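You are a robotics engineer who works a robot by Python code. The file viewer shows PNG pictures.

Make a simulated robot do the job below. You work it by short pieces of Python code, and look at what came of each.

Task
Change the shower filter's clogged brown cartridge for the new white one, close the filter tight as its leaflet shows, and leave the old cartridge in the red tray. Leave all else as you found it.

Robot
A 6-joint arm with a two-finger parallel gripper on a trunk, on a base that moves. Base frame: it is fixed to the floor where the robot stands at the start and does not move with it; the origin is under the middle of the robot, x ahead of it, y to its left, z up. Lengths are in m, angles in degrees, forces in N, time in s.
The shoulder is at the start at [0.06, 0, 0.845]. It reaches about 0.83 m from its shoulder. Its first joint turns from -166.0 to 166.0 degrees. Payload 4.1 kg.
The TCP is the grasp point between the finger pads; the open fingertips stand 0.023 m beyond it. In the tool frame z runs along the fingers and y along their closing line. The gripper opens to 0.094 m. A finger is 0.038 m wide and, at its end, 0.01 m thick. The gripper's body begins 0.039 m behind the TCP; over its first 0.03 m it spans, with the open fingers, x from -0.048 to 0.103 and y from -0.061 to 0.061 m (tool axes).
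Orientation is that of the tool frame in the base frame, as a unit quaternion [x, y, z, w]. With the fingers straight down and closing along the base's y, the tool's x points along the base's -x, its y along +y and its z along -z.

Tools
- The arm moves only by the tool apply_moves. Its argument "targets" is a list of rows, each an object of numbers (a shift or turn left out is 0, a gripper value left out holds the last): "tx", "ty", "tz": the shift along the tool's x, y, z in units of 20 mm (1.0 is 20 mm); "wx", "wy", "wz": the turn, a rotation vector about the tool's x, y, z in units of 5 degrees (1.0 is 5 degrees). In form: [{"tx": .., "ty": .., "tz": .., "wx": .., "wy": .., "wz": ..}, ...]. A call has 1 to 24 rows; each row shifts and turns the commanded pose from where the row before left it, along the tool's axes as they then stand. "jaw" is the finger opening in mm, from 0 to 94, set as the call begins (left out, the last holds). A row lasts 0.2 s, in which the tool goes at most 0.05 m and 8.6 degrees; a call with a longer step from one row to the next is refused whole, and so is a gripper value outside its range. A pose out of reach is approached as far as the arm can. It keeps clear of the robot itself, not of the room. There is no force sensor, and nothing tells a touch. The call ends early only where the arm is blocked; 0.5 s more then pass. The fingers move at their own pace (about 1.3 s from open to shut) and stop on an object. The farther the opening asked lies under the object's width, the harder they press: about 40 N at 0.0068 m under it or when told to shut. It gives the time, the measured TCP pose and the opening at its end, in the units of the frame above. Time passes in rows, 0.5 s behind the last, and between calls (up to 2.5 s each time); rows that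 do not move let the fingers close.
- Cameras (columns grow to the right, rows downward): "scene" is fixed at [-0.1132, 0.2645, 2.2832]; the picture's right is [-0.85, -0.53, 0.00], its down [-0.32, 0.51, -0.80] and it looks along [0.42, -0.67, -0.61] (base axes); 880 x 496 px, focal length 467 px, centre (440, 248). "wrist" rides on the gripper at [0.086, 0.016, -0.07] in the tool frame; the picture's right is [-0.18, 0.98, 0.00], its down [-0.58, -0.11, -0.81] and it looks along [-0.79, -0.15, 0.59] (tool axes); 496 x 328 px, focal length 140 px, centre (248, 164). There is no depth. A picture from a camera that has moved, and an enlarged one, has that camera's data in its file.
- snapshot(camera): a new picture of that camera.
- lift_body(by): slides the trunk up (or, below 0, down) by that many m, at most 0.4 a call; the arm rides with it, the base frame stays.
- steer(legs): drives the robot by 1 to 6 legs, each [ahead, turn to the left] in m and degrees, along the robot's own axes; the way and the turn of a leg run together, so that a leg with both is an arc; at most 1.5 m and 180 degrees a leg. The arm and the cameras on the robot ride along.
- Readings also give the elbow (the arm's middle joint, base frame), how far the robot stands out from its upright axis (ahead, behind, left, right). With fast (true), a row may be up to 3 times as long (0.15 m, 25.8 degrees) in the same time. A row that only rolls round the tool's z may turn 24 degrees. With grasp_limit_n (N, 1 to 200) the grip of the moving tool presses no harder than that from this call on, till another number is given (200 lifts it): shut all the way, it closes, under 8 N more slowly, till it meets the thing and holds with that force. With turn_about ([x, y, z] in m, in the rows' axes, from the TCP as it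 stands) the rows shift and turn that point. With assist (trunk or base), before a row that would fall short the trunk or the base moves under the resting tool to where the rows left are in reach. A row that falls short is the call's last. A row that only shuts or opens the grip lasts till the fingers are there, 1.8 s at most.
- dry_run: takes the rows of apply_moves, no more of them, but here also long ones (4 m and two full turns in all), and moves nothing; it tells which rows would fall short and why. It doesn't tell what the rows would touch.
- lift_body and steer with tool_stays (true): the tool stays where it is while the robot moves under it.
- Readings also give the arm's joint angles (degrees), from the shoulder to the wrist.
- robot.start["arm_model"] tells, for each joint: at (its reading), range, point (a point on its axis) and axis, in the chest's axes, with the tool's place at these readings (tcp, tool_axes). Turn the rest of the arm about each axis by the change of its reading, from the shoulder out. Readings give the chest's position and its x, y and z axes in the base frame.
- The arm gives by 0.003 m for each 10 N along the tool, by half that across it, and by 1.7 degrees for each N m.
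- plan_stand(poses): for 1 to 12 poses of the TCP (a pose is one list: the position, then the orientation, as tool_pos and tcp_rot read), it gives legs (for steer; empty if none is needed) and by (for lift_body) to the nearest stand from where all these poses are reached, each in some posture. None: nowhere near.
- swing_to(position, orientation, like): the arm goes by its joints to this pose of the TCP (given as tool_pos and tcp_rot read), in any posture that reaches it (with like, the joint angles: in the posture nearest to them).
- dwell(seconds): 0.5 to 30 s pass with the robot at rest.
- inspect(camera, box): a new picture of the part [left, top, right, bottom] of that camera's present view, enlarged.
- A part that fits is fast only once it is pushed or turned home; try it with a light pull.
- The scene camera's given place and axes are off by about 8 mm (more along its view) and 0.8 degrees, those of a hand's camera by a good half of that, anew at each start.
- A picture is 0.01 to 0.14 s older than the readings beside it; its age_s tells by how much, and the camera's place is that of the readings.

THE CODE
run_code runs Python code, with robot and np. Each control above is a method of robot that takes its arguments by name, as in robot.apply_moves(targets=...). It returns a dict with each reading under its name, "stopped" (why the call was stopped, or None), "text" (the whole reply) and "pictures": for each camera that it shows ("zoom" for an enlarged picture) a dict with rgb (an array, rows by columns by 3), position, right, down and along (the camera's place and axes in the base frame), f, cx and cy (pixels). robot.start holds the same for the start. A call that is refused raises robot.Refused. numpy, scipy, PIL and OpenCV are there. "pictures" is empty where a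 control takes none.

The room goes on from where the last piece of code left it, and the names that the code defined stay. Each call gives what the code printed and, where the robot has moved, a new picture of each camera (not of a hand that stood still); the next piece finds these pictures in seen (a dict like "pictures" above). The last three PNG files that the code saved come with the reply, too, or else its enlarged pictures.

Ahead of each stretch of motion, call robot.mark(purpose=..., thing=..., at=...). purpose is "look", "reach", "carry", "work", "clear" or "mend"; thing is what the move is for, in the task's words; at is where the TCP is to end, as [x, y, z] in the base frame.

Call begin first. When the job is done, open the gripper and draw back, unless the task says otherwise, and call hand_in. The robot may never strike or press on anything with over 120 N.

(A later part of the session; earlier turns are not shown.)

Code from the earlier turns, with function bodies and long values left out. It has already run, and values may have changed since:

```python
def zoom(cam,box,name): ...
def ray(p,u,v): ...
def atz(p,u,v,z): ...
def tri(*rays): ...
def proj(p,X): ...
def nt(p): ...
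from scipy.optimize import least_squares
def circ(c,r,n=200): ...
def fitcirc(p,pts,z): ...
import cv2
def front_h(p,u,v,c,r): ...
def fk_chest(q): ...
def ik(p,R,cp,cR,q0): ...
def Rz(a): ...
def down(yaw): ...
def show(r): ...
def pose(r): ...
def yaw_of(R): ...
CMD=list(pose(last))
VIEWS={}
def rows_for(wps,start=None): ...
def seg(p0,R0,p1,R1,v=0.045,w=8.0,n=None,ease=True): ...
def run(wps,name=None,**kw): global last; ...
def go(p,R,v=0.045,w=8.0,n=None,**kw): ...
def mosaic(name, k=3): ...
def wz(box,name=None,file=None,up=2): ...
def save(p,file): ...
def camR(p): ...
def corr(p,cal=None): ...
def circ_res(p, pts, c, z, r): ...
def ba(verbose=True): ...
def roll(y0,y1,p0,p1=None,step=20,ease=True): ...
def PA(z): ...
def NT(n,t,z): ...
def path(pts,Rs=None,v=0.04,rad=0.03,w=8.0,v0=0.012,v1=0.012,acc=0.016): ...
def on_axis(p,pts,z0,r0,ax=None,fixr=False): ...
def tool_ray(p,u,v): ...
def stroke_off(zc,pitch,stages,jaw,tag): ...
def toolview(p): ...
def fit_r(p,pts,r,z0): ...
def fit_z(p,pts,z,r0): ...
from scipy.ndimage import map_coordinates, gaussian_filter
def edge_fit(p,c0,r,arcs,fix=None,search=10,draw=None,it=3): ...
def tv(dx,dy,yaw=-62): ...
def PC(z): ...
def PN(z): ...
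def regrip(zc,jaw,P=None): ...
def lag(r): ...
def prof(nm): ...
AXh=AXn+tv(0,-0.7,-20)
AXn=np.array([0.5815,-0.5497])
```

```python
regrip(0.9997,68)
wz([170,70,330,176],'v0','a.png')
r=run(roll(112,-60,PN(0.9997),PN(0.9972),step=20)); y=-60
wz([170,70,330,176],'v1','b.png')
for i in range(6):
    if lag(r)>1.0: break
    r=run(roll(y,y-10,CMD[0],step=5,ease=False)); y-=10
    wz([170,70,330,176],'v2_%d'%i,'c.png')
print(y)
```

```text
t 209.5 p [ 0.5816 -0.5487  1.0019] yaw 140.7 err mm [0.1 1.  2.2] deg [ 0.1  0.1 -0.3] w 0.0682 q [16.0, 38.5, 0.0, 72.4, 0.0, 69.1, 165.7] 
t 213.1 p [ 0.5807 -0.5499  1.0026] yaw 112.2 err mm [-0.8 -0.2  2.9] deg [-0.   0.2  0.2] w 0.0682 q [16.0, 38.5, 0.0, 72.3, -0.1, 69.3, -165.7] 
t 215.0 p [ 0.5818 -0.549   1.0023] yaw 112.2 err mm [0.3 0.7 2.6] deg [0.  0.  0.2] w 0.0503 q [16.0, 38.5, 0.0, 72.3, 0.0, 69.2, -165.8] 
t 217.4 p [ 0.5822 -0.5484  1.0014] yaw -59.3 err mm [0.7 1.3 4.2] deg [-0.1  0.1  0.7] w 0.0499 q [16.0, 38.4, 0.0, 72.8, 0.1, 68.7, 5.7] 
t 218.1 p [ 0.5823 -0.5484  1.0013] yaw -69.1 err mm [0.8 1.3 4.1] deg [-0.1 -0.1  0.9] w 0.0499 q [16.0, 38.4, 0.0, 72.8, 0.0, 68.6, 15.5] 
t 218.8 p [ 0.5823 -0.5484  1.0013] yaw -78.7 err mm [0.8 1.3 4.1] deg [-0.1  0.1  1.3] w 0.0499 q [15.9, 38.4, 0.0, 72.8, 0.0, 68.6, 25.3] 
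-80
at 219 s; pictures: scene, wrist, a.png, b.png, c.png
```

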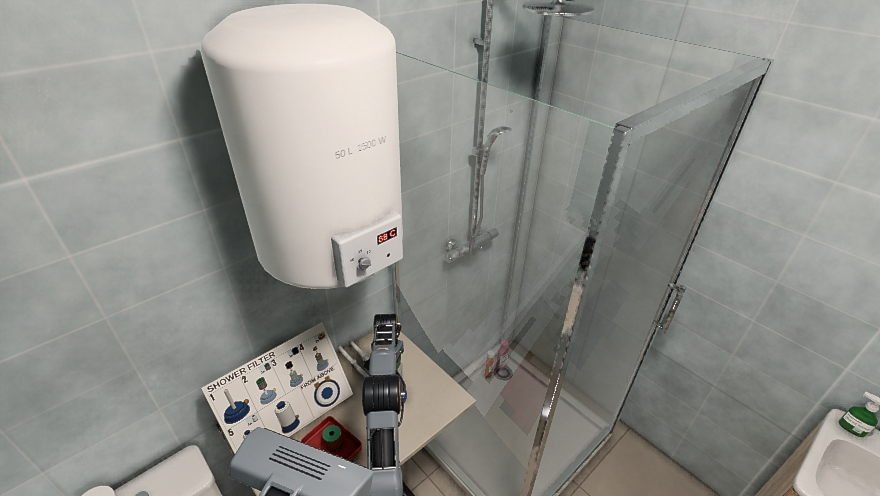

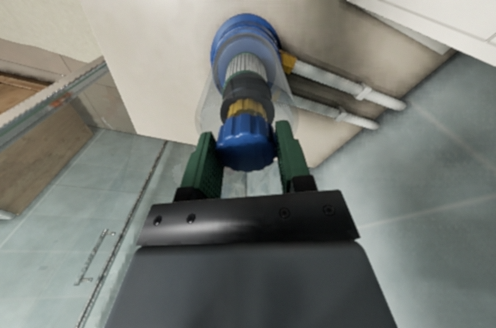

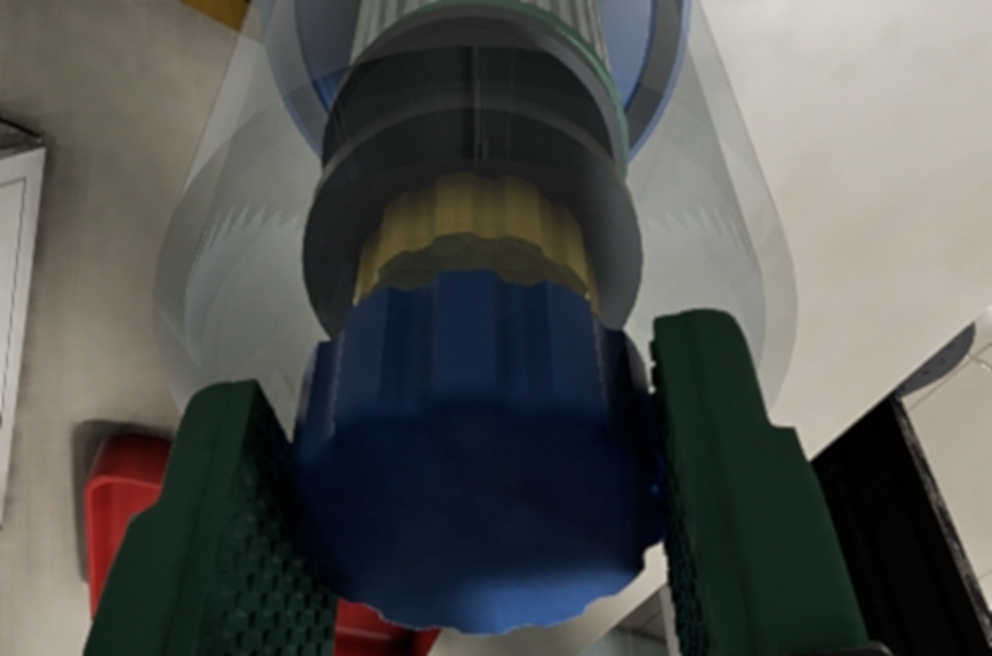

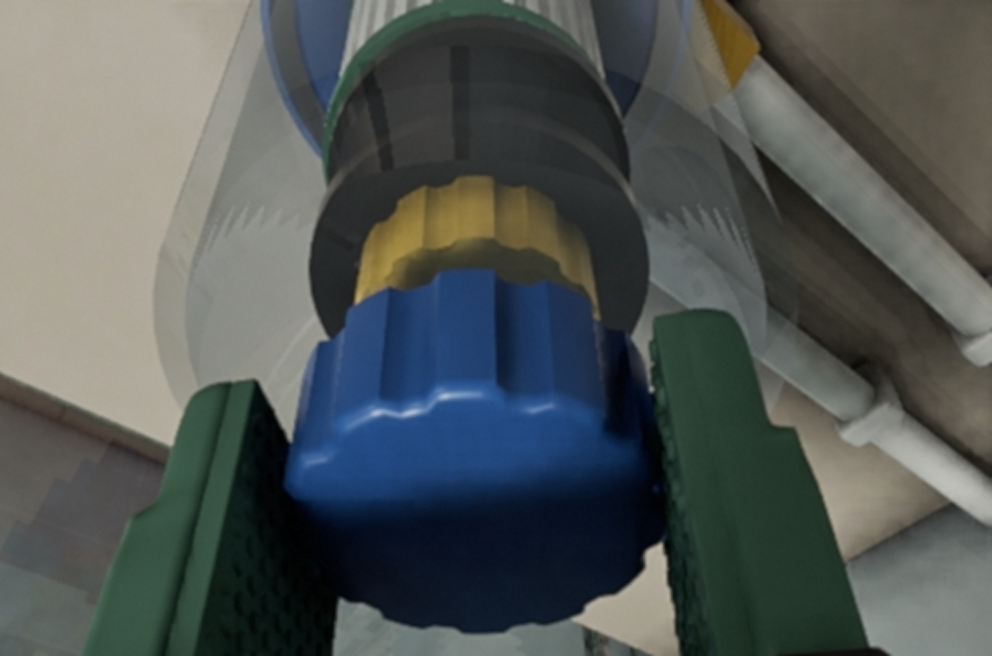

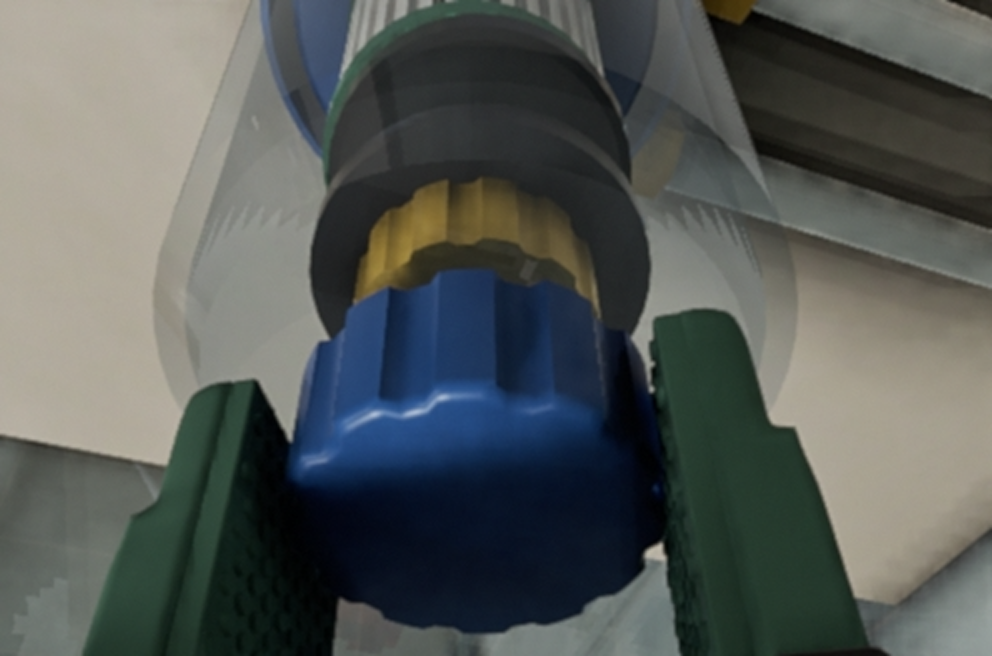

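```python
for i in range(3):
    r=run(roll(y,y-8,CMD[0],step=4,ease=False)); y-=8
    wz([170,70,330,176],'v3_%d'%i,'abc'[i]+'.png')
    if lag(r)>2.1: break
print(y)
```

```text
t 219.5 p [ 0.5823 -0.5482  1.0014] yaw -85.5 err mm [0.8 1.5 4.2] deg [-0.2 -0.1  2.5] w 0.0503 q [16.0, 38.4, 0.0, 72.8, 0.0, 68.6, 31.9] 
-88
at 219 s; pictures: scene, wrist, a.png
```

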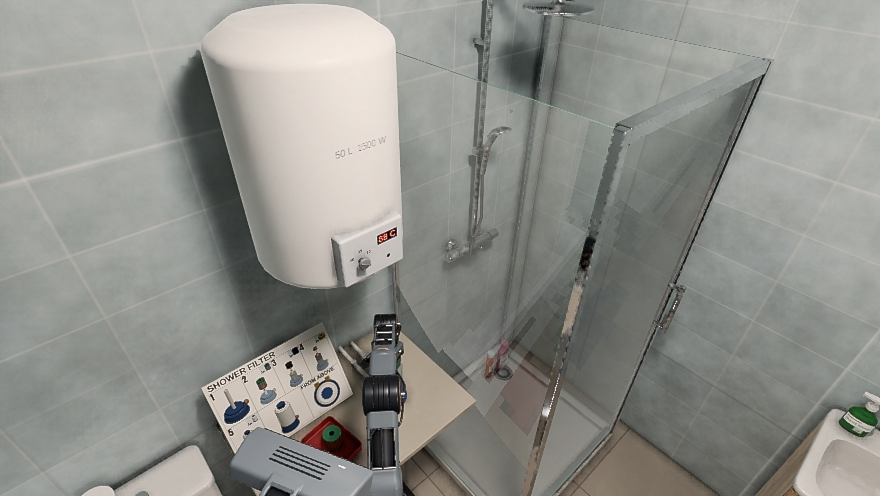

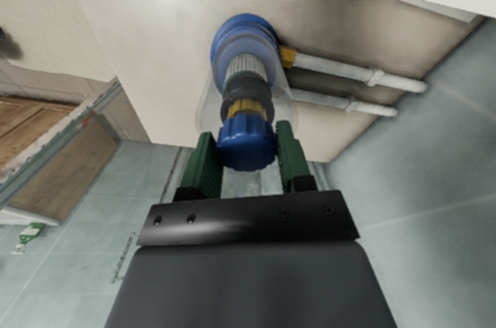

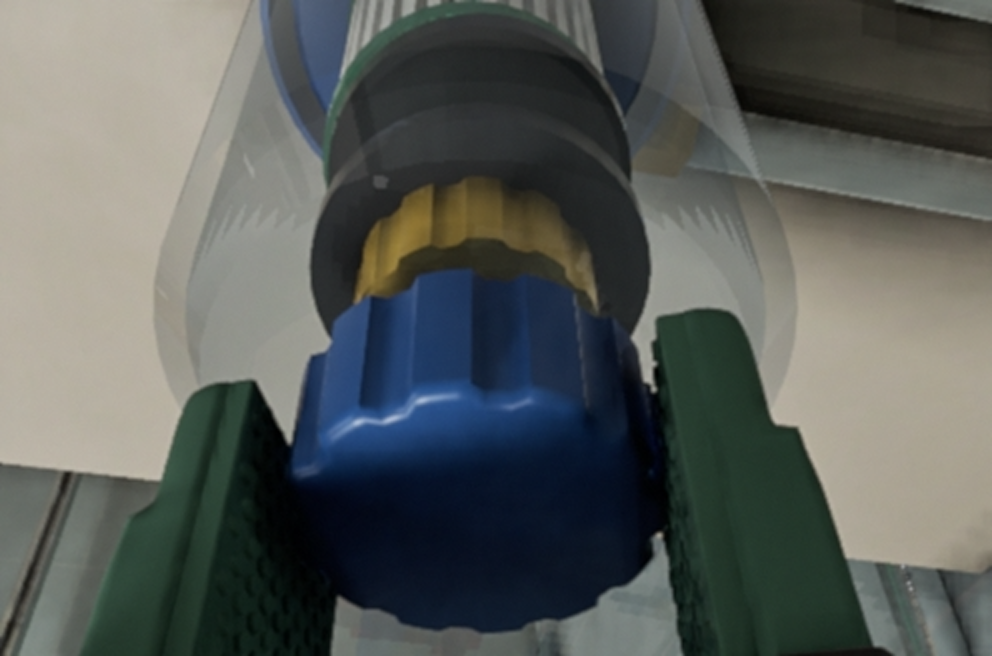

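```python
def ell_center(nm,c0,a_,b_,search,sign=None):
    im=gaussian_filter(VIEWS[nm]['rgb'].astype(float).sum(2),1.2); c=np.array(c0,float)
    for it in range(3):
        pts=[]
        for A in np.radians(np.r_[np.arange(30,151,3),np.arange(210,331,3)]):
            n_=np.array([np.cos(A)/a_,np.sin(A)/b_]);n_/=np.linalg.norm(n_);u=c+[a_*np.cos(A),b_*np.sin(A)]
            s=np.arange(-search,search+.01,.1);xy=u+s[:,None]*n_
            g=sign*np.gradient(np.sqrt(map_coordinates(im,[xy[:,1],xy[:,0]],order=3)+3)); pts.append(xy[np.argmax(g)])
        pts=np.array(pts)
        so=least_squares(lambda x:(np.hypot((pts[:,0]-x[0])/x[2]/(a_/b_),(pts[:,1]-x[1])/x[2])-1)*x[2],[*c,b_],loss='soft_l1');c=so.x[:2]
    return so.x
for nm,dv in (('m0',0),('m1',0),('k11_0',-1),('k11_1',-1),('k11_2',-1),('k11_3',-2),('k12',0)):
    p_=ell_center(nm,(474,439+dv),46,32,4,-1); h_=ell_center(nm,(474,443+dv),62,42.5,4,1)
    print(nm,p_.round(2),h_.round(2),round(p_[1]-h_[1],2))
tiles=[cv2.resize(VIEWS[nm]['rgb'][150:330,330:630],None,fx=2,fy=2,interpolation=cv2.INTER_CUBIC) for nm in ['g0','g1','v2_1','v3_0']]
save(np.vstack([np.hstack(tiles[:2]),np.hstack(tiles[2:])]),'a.png'); wz([190,0,310,80],'v4','b.png');
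```

```text
m0 [472.38 439.    33.16] [472.21 442.74  42.41] -3.74
m1 [472.48 438.02  33.13] [472.56 442.57  42.28] -4.55
k11_0 [474.36 438.73  32.26] [474.13 442.69  42.63] -3.97
k11_1 [474.54 439.01  32.49] [474.31 442.74  42.42] -3.73
k11_2 [474.03 439.2   32.44] [474.22 442.61  42.17] -3.41
k11_3 [473.63 437.22  32.66] [473.5  440.83  42.23] -3.62
k12 [474.63 439.48  32.57] [474.41 443.04  41.9 ] -3.56
at 219 s; pictures: a.png, b.png
```

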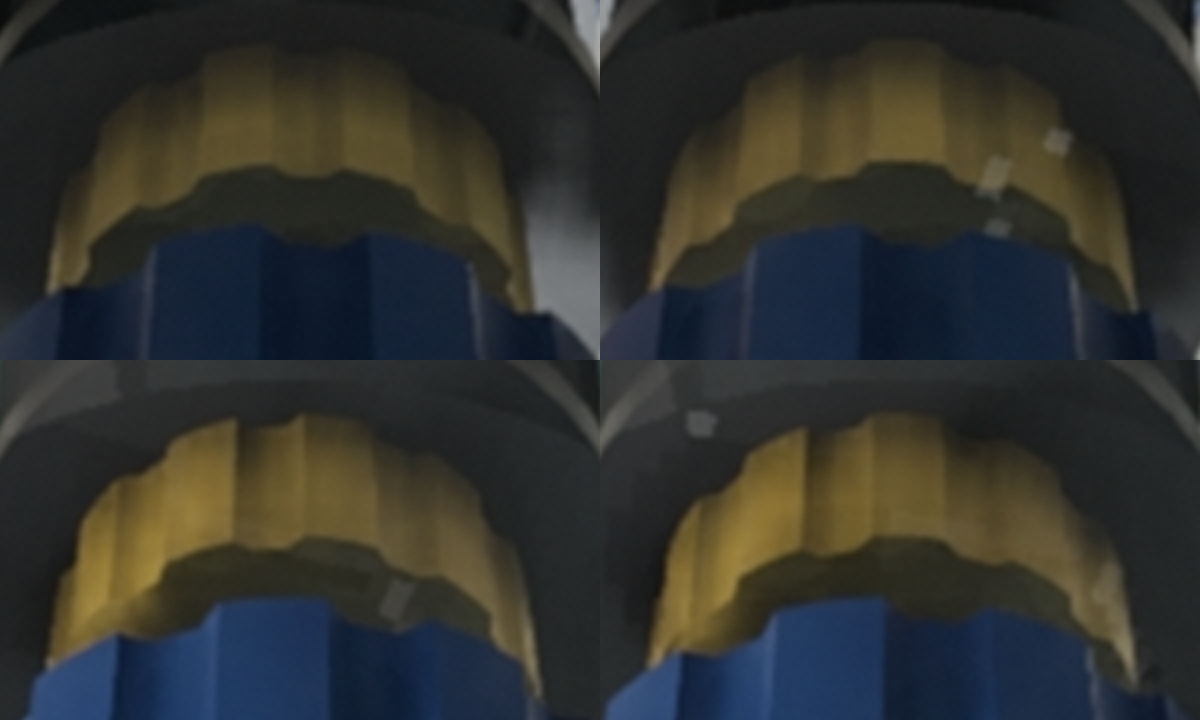

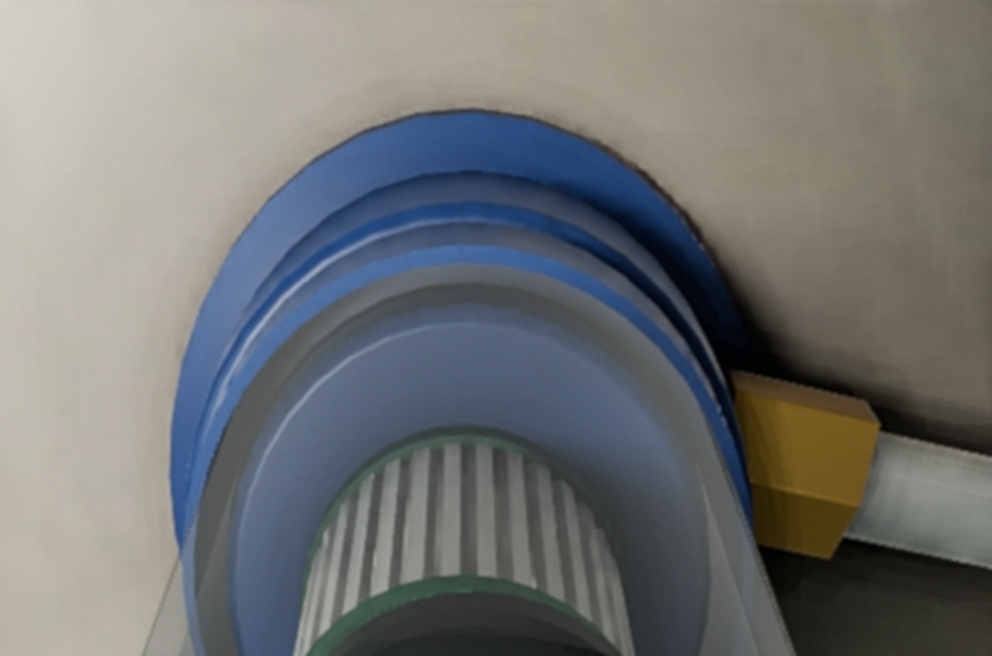

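```python
r=run([(PN(1.0005),down(-86.5)),(PN(1.0035),down(-86))])
wz([170,70,330,176],'v5','a.png');
```

```text
t 220.1 p [ 0.5823 -0.5483  1.0014] yaw -85.5 err mm [ 0.8  1.4 -2.1] deg [-0.1 -0.1  0.5] w 0.0504 q [16.0, 38.2, 0.0, 72.9, 0.1, 68.7, 31.9]
at 220 s; pictures: scene, wrist, a.png
```

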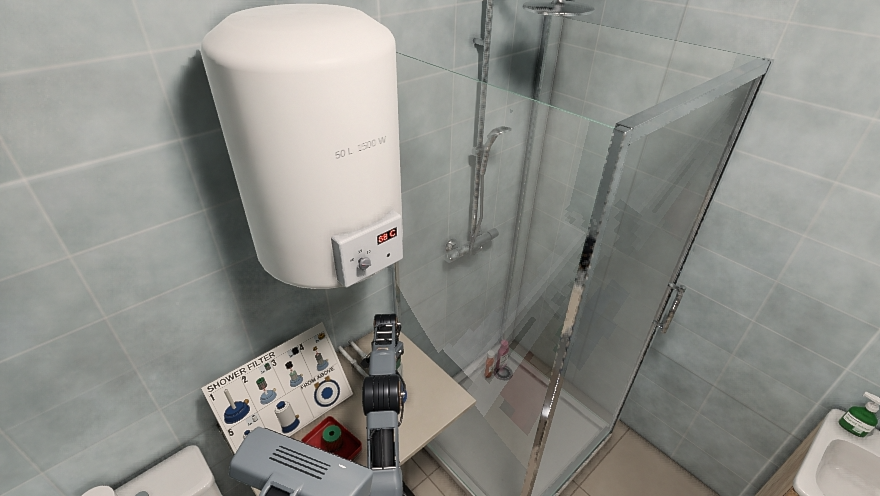

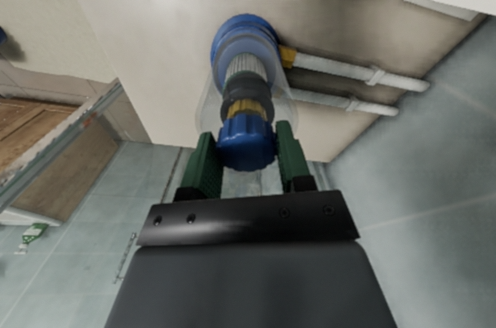

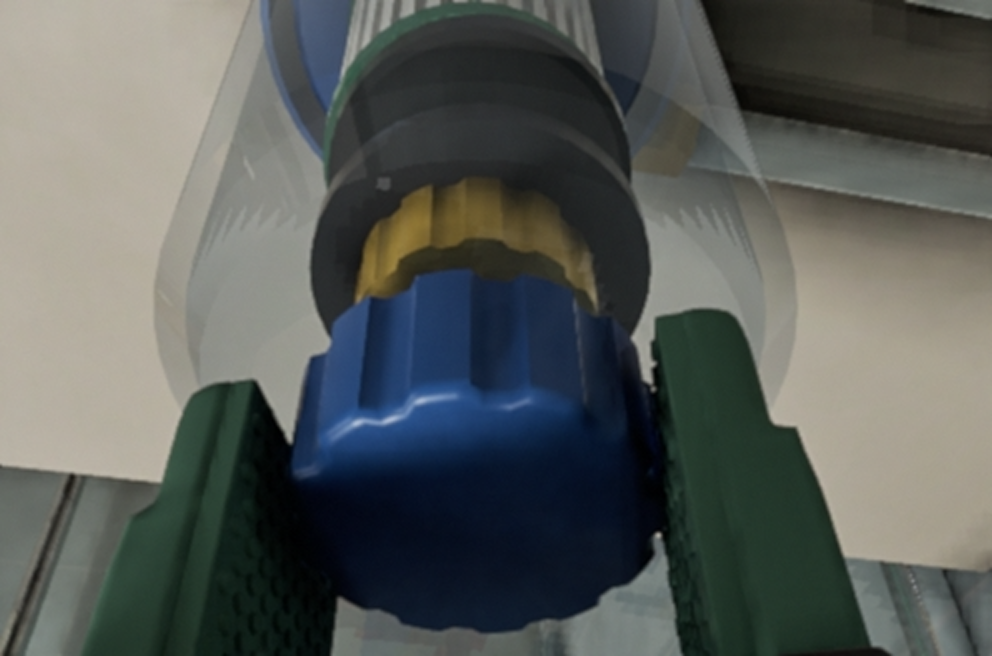

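```python
E=[0.35,-0.48,1.09]
robot.mark(purpose='clear',thing="shower filter's housing",at=E)
r=run([(PN(1.001),down(-86))]*3,jaw=94)
r=run(path([PN(1.085),E],rad=0.035))
zoom('scene',[362,348,422,413],'a.png'); zoom('scene',[195,315,480,496],'b.png')
f=mosaic('fin'); save(f,'c.png')
```

```text
t 221.9 p [ 0.5817 -0.5486  1.0025] yaw -86.0 err mm [0.2 1.1 1.5] deg [-0.1 -0.2 -0. ] w 0.0943 q [16.1, 38.1, 0.0, 72.8, 0.1, 68.9, 32.3] 
t 224.5 p [ 0.3497 -0.4794  1.0901] yaw -85.9 err mm [-0.3  0.6  0.1] deg [-0.1 -0.2  0.1] w 0.0943 q [38.3, 3.6, 0.0, 107.0, 0.2, 69.2, 10.0]
at 224 s; pictures: scene, wrist, a.png, b.png, c.png
```

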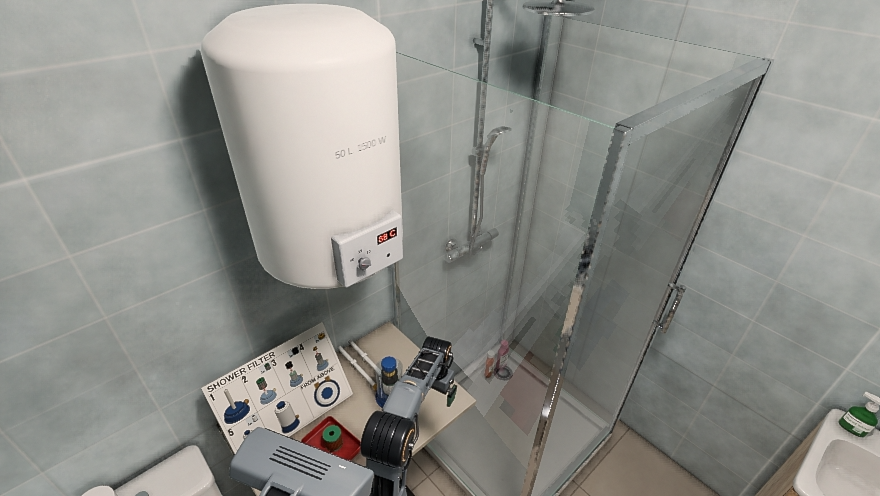

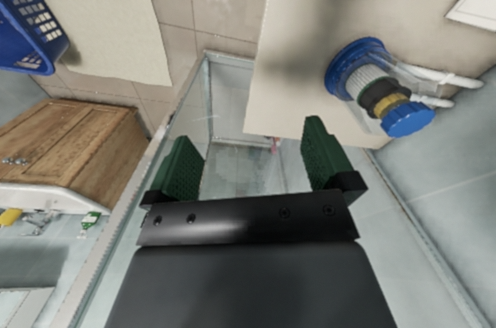

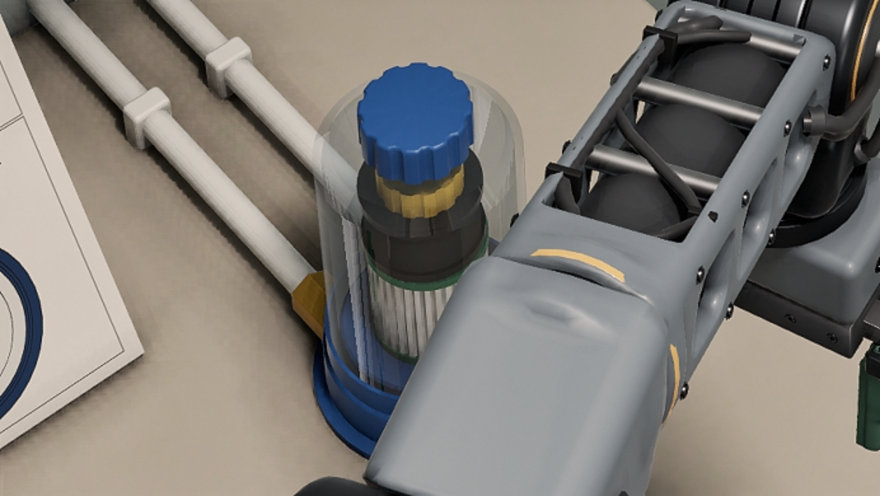

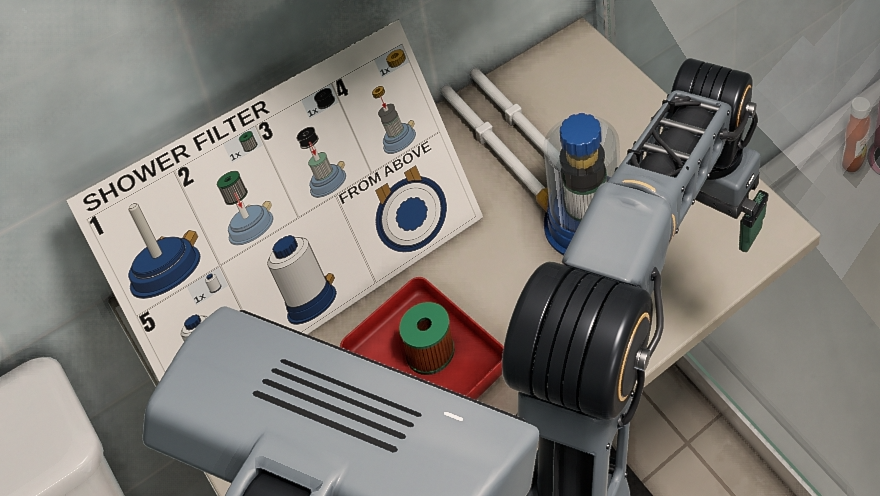

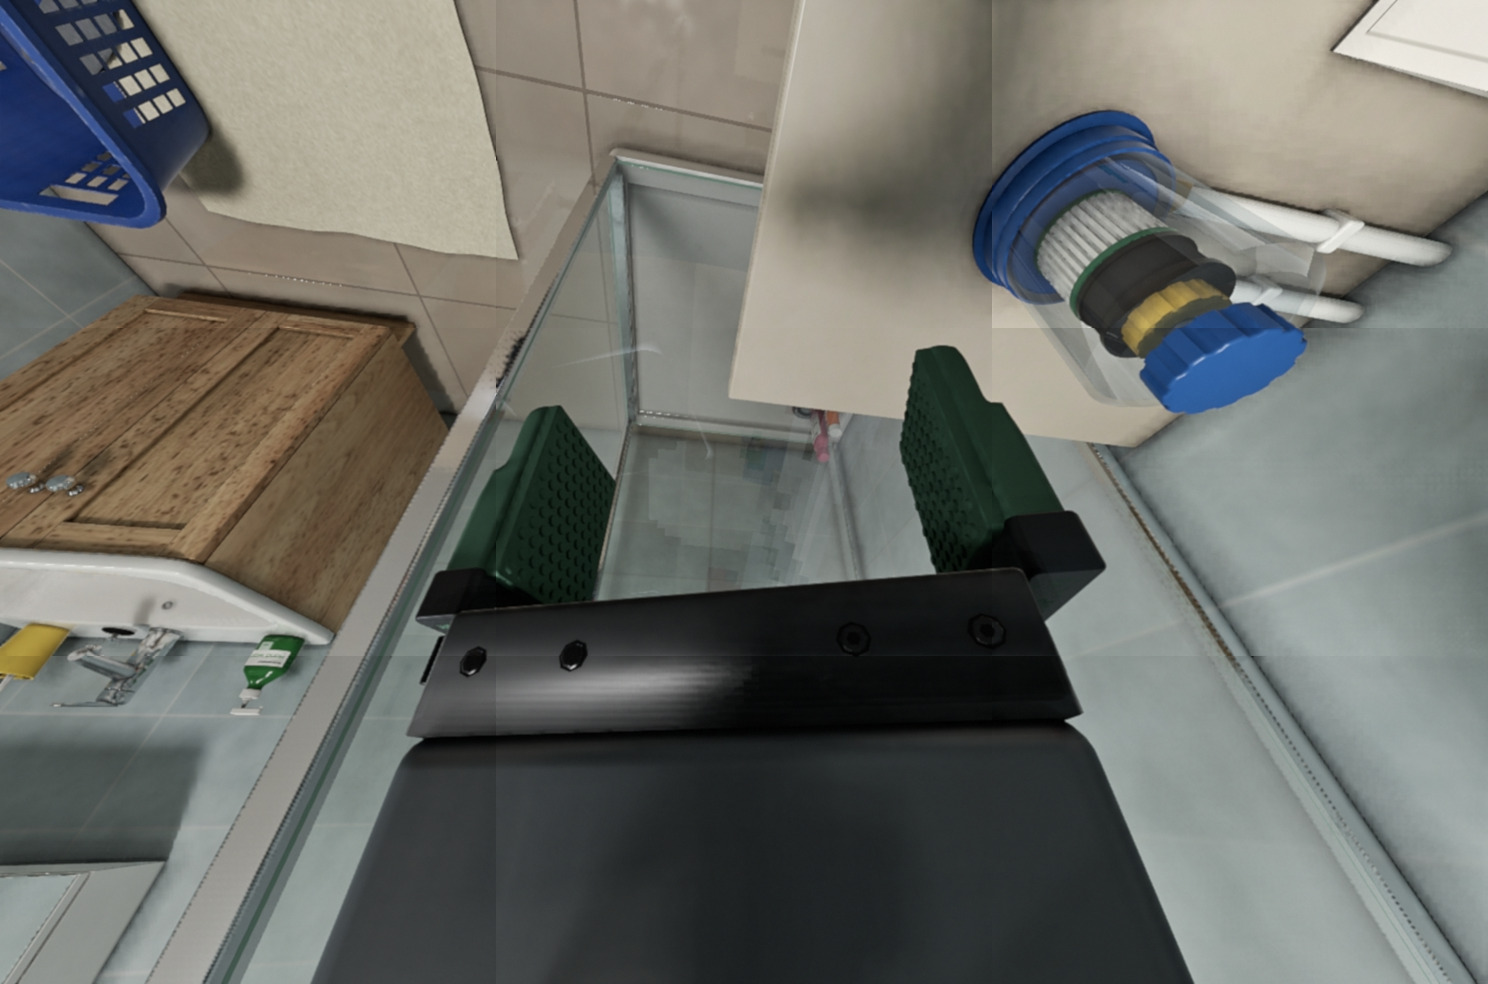

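Request:
hand_in()

```text
Handed in.
```

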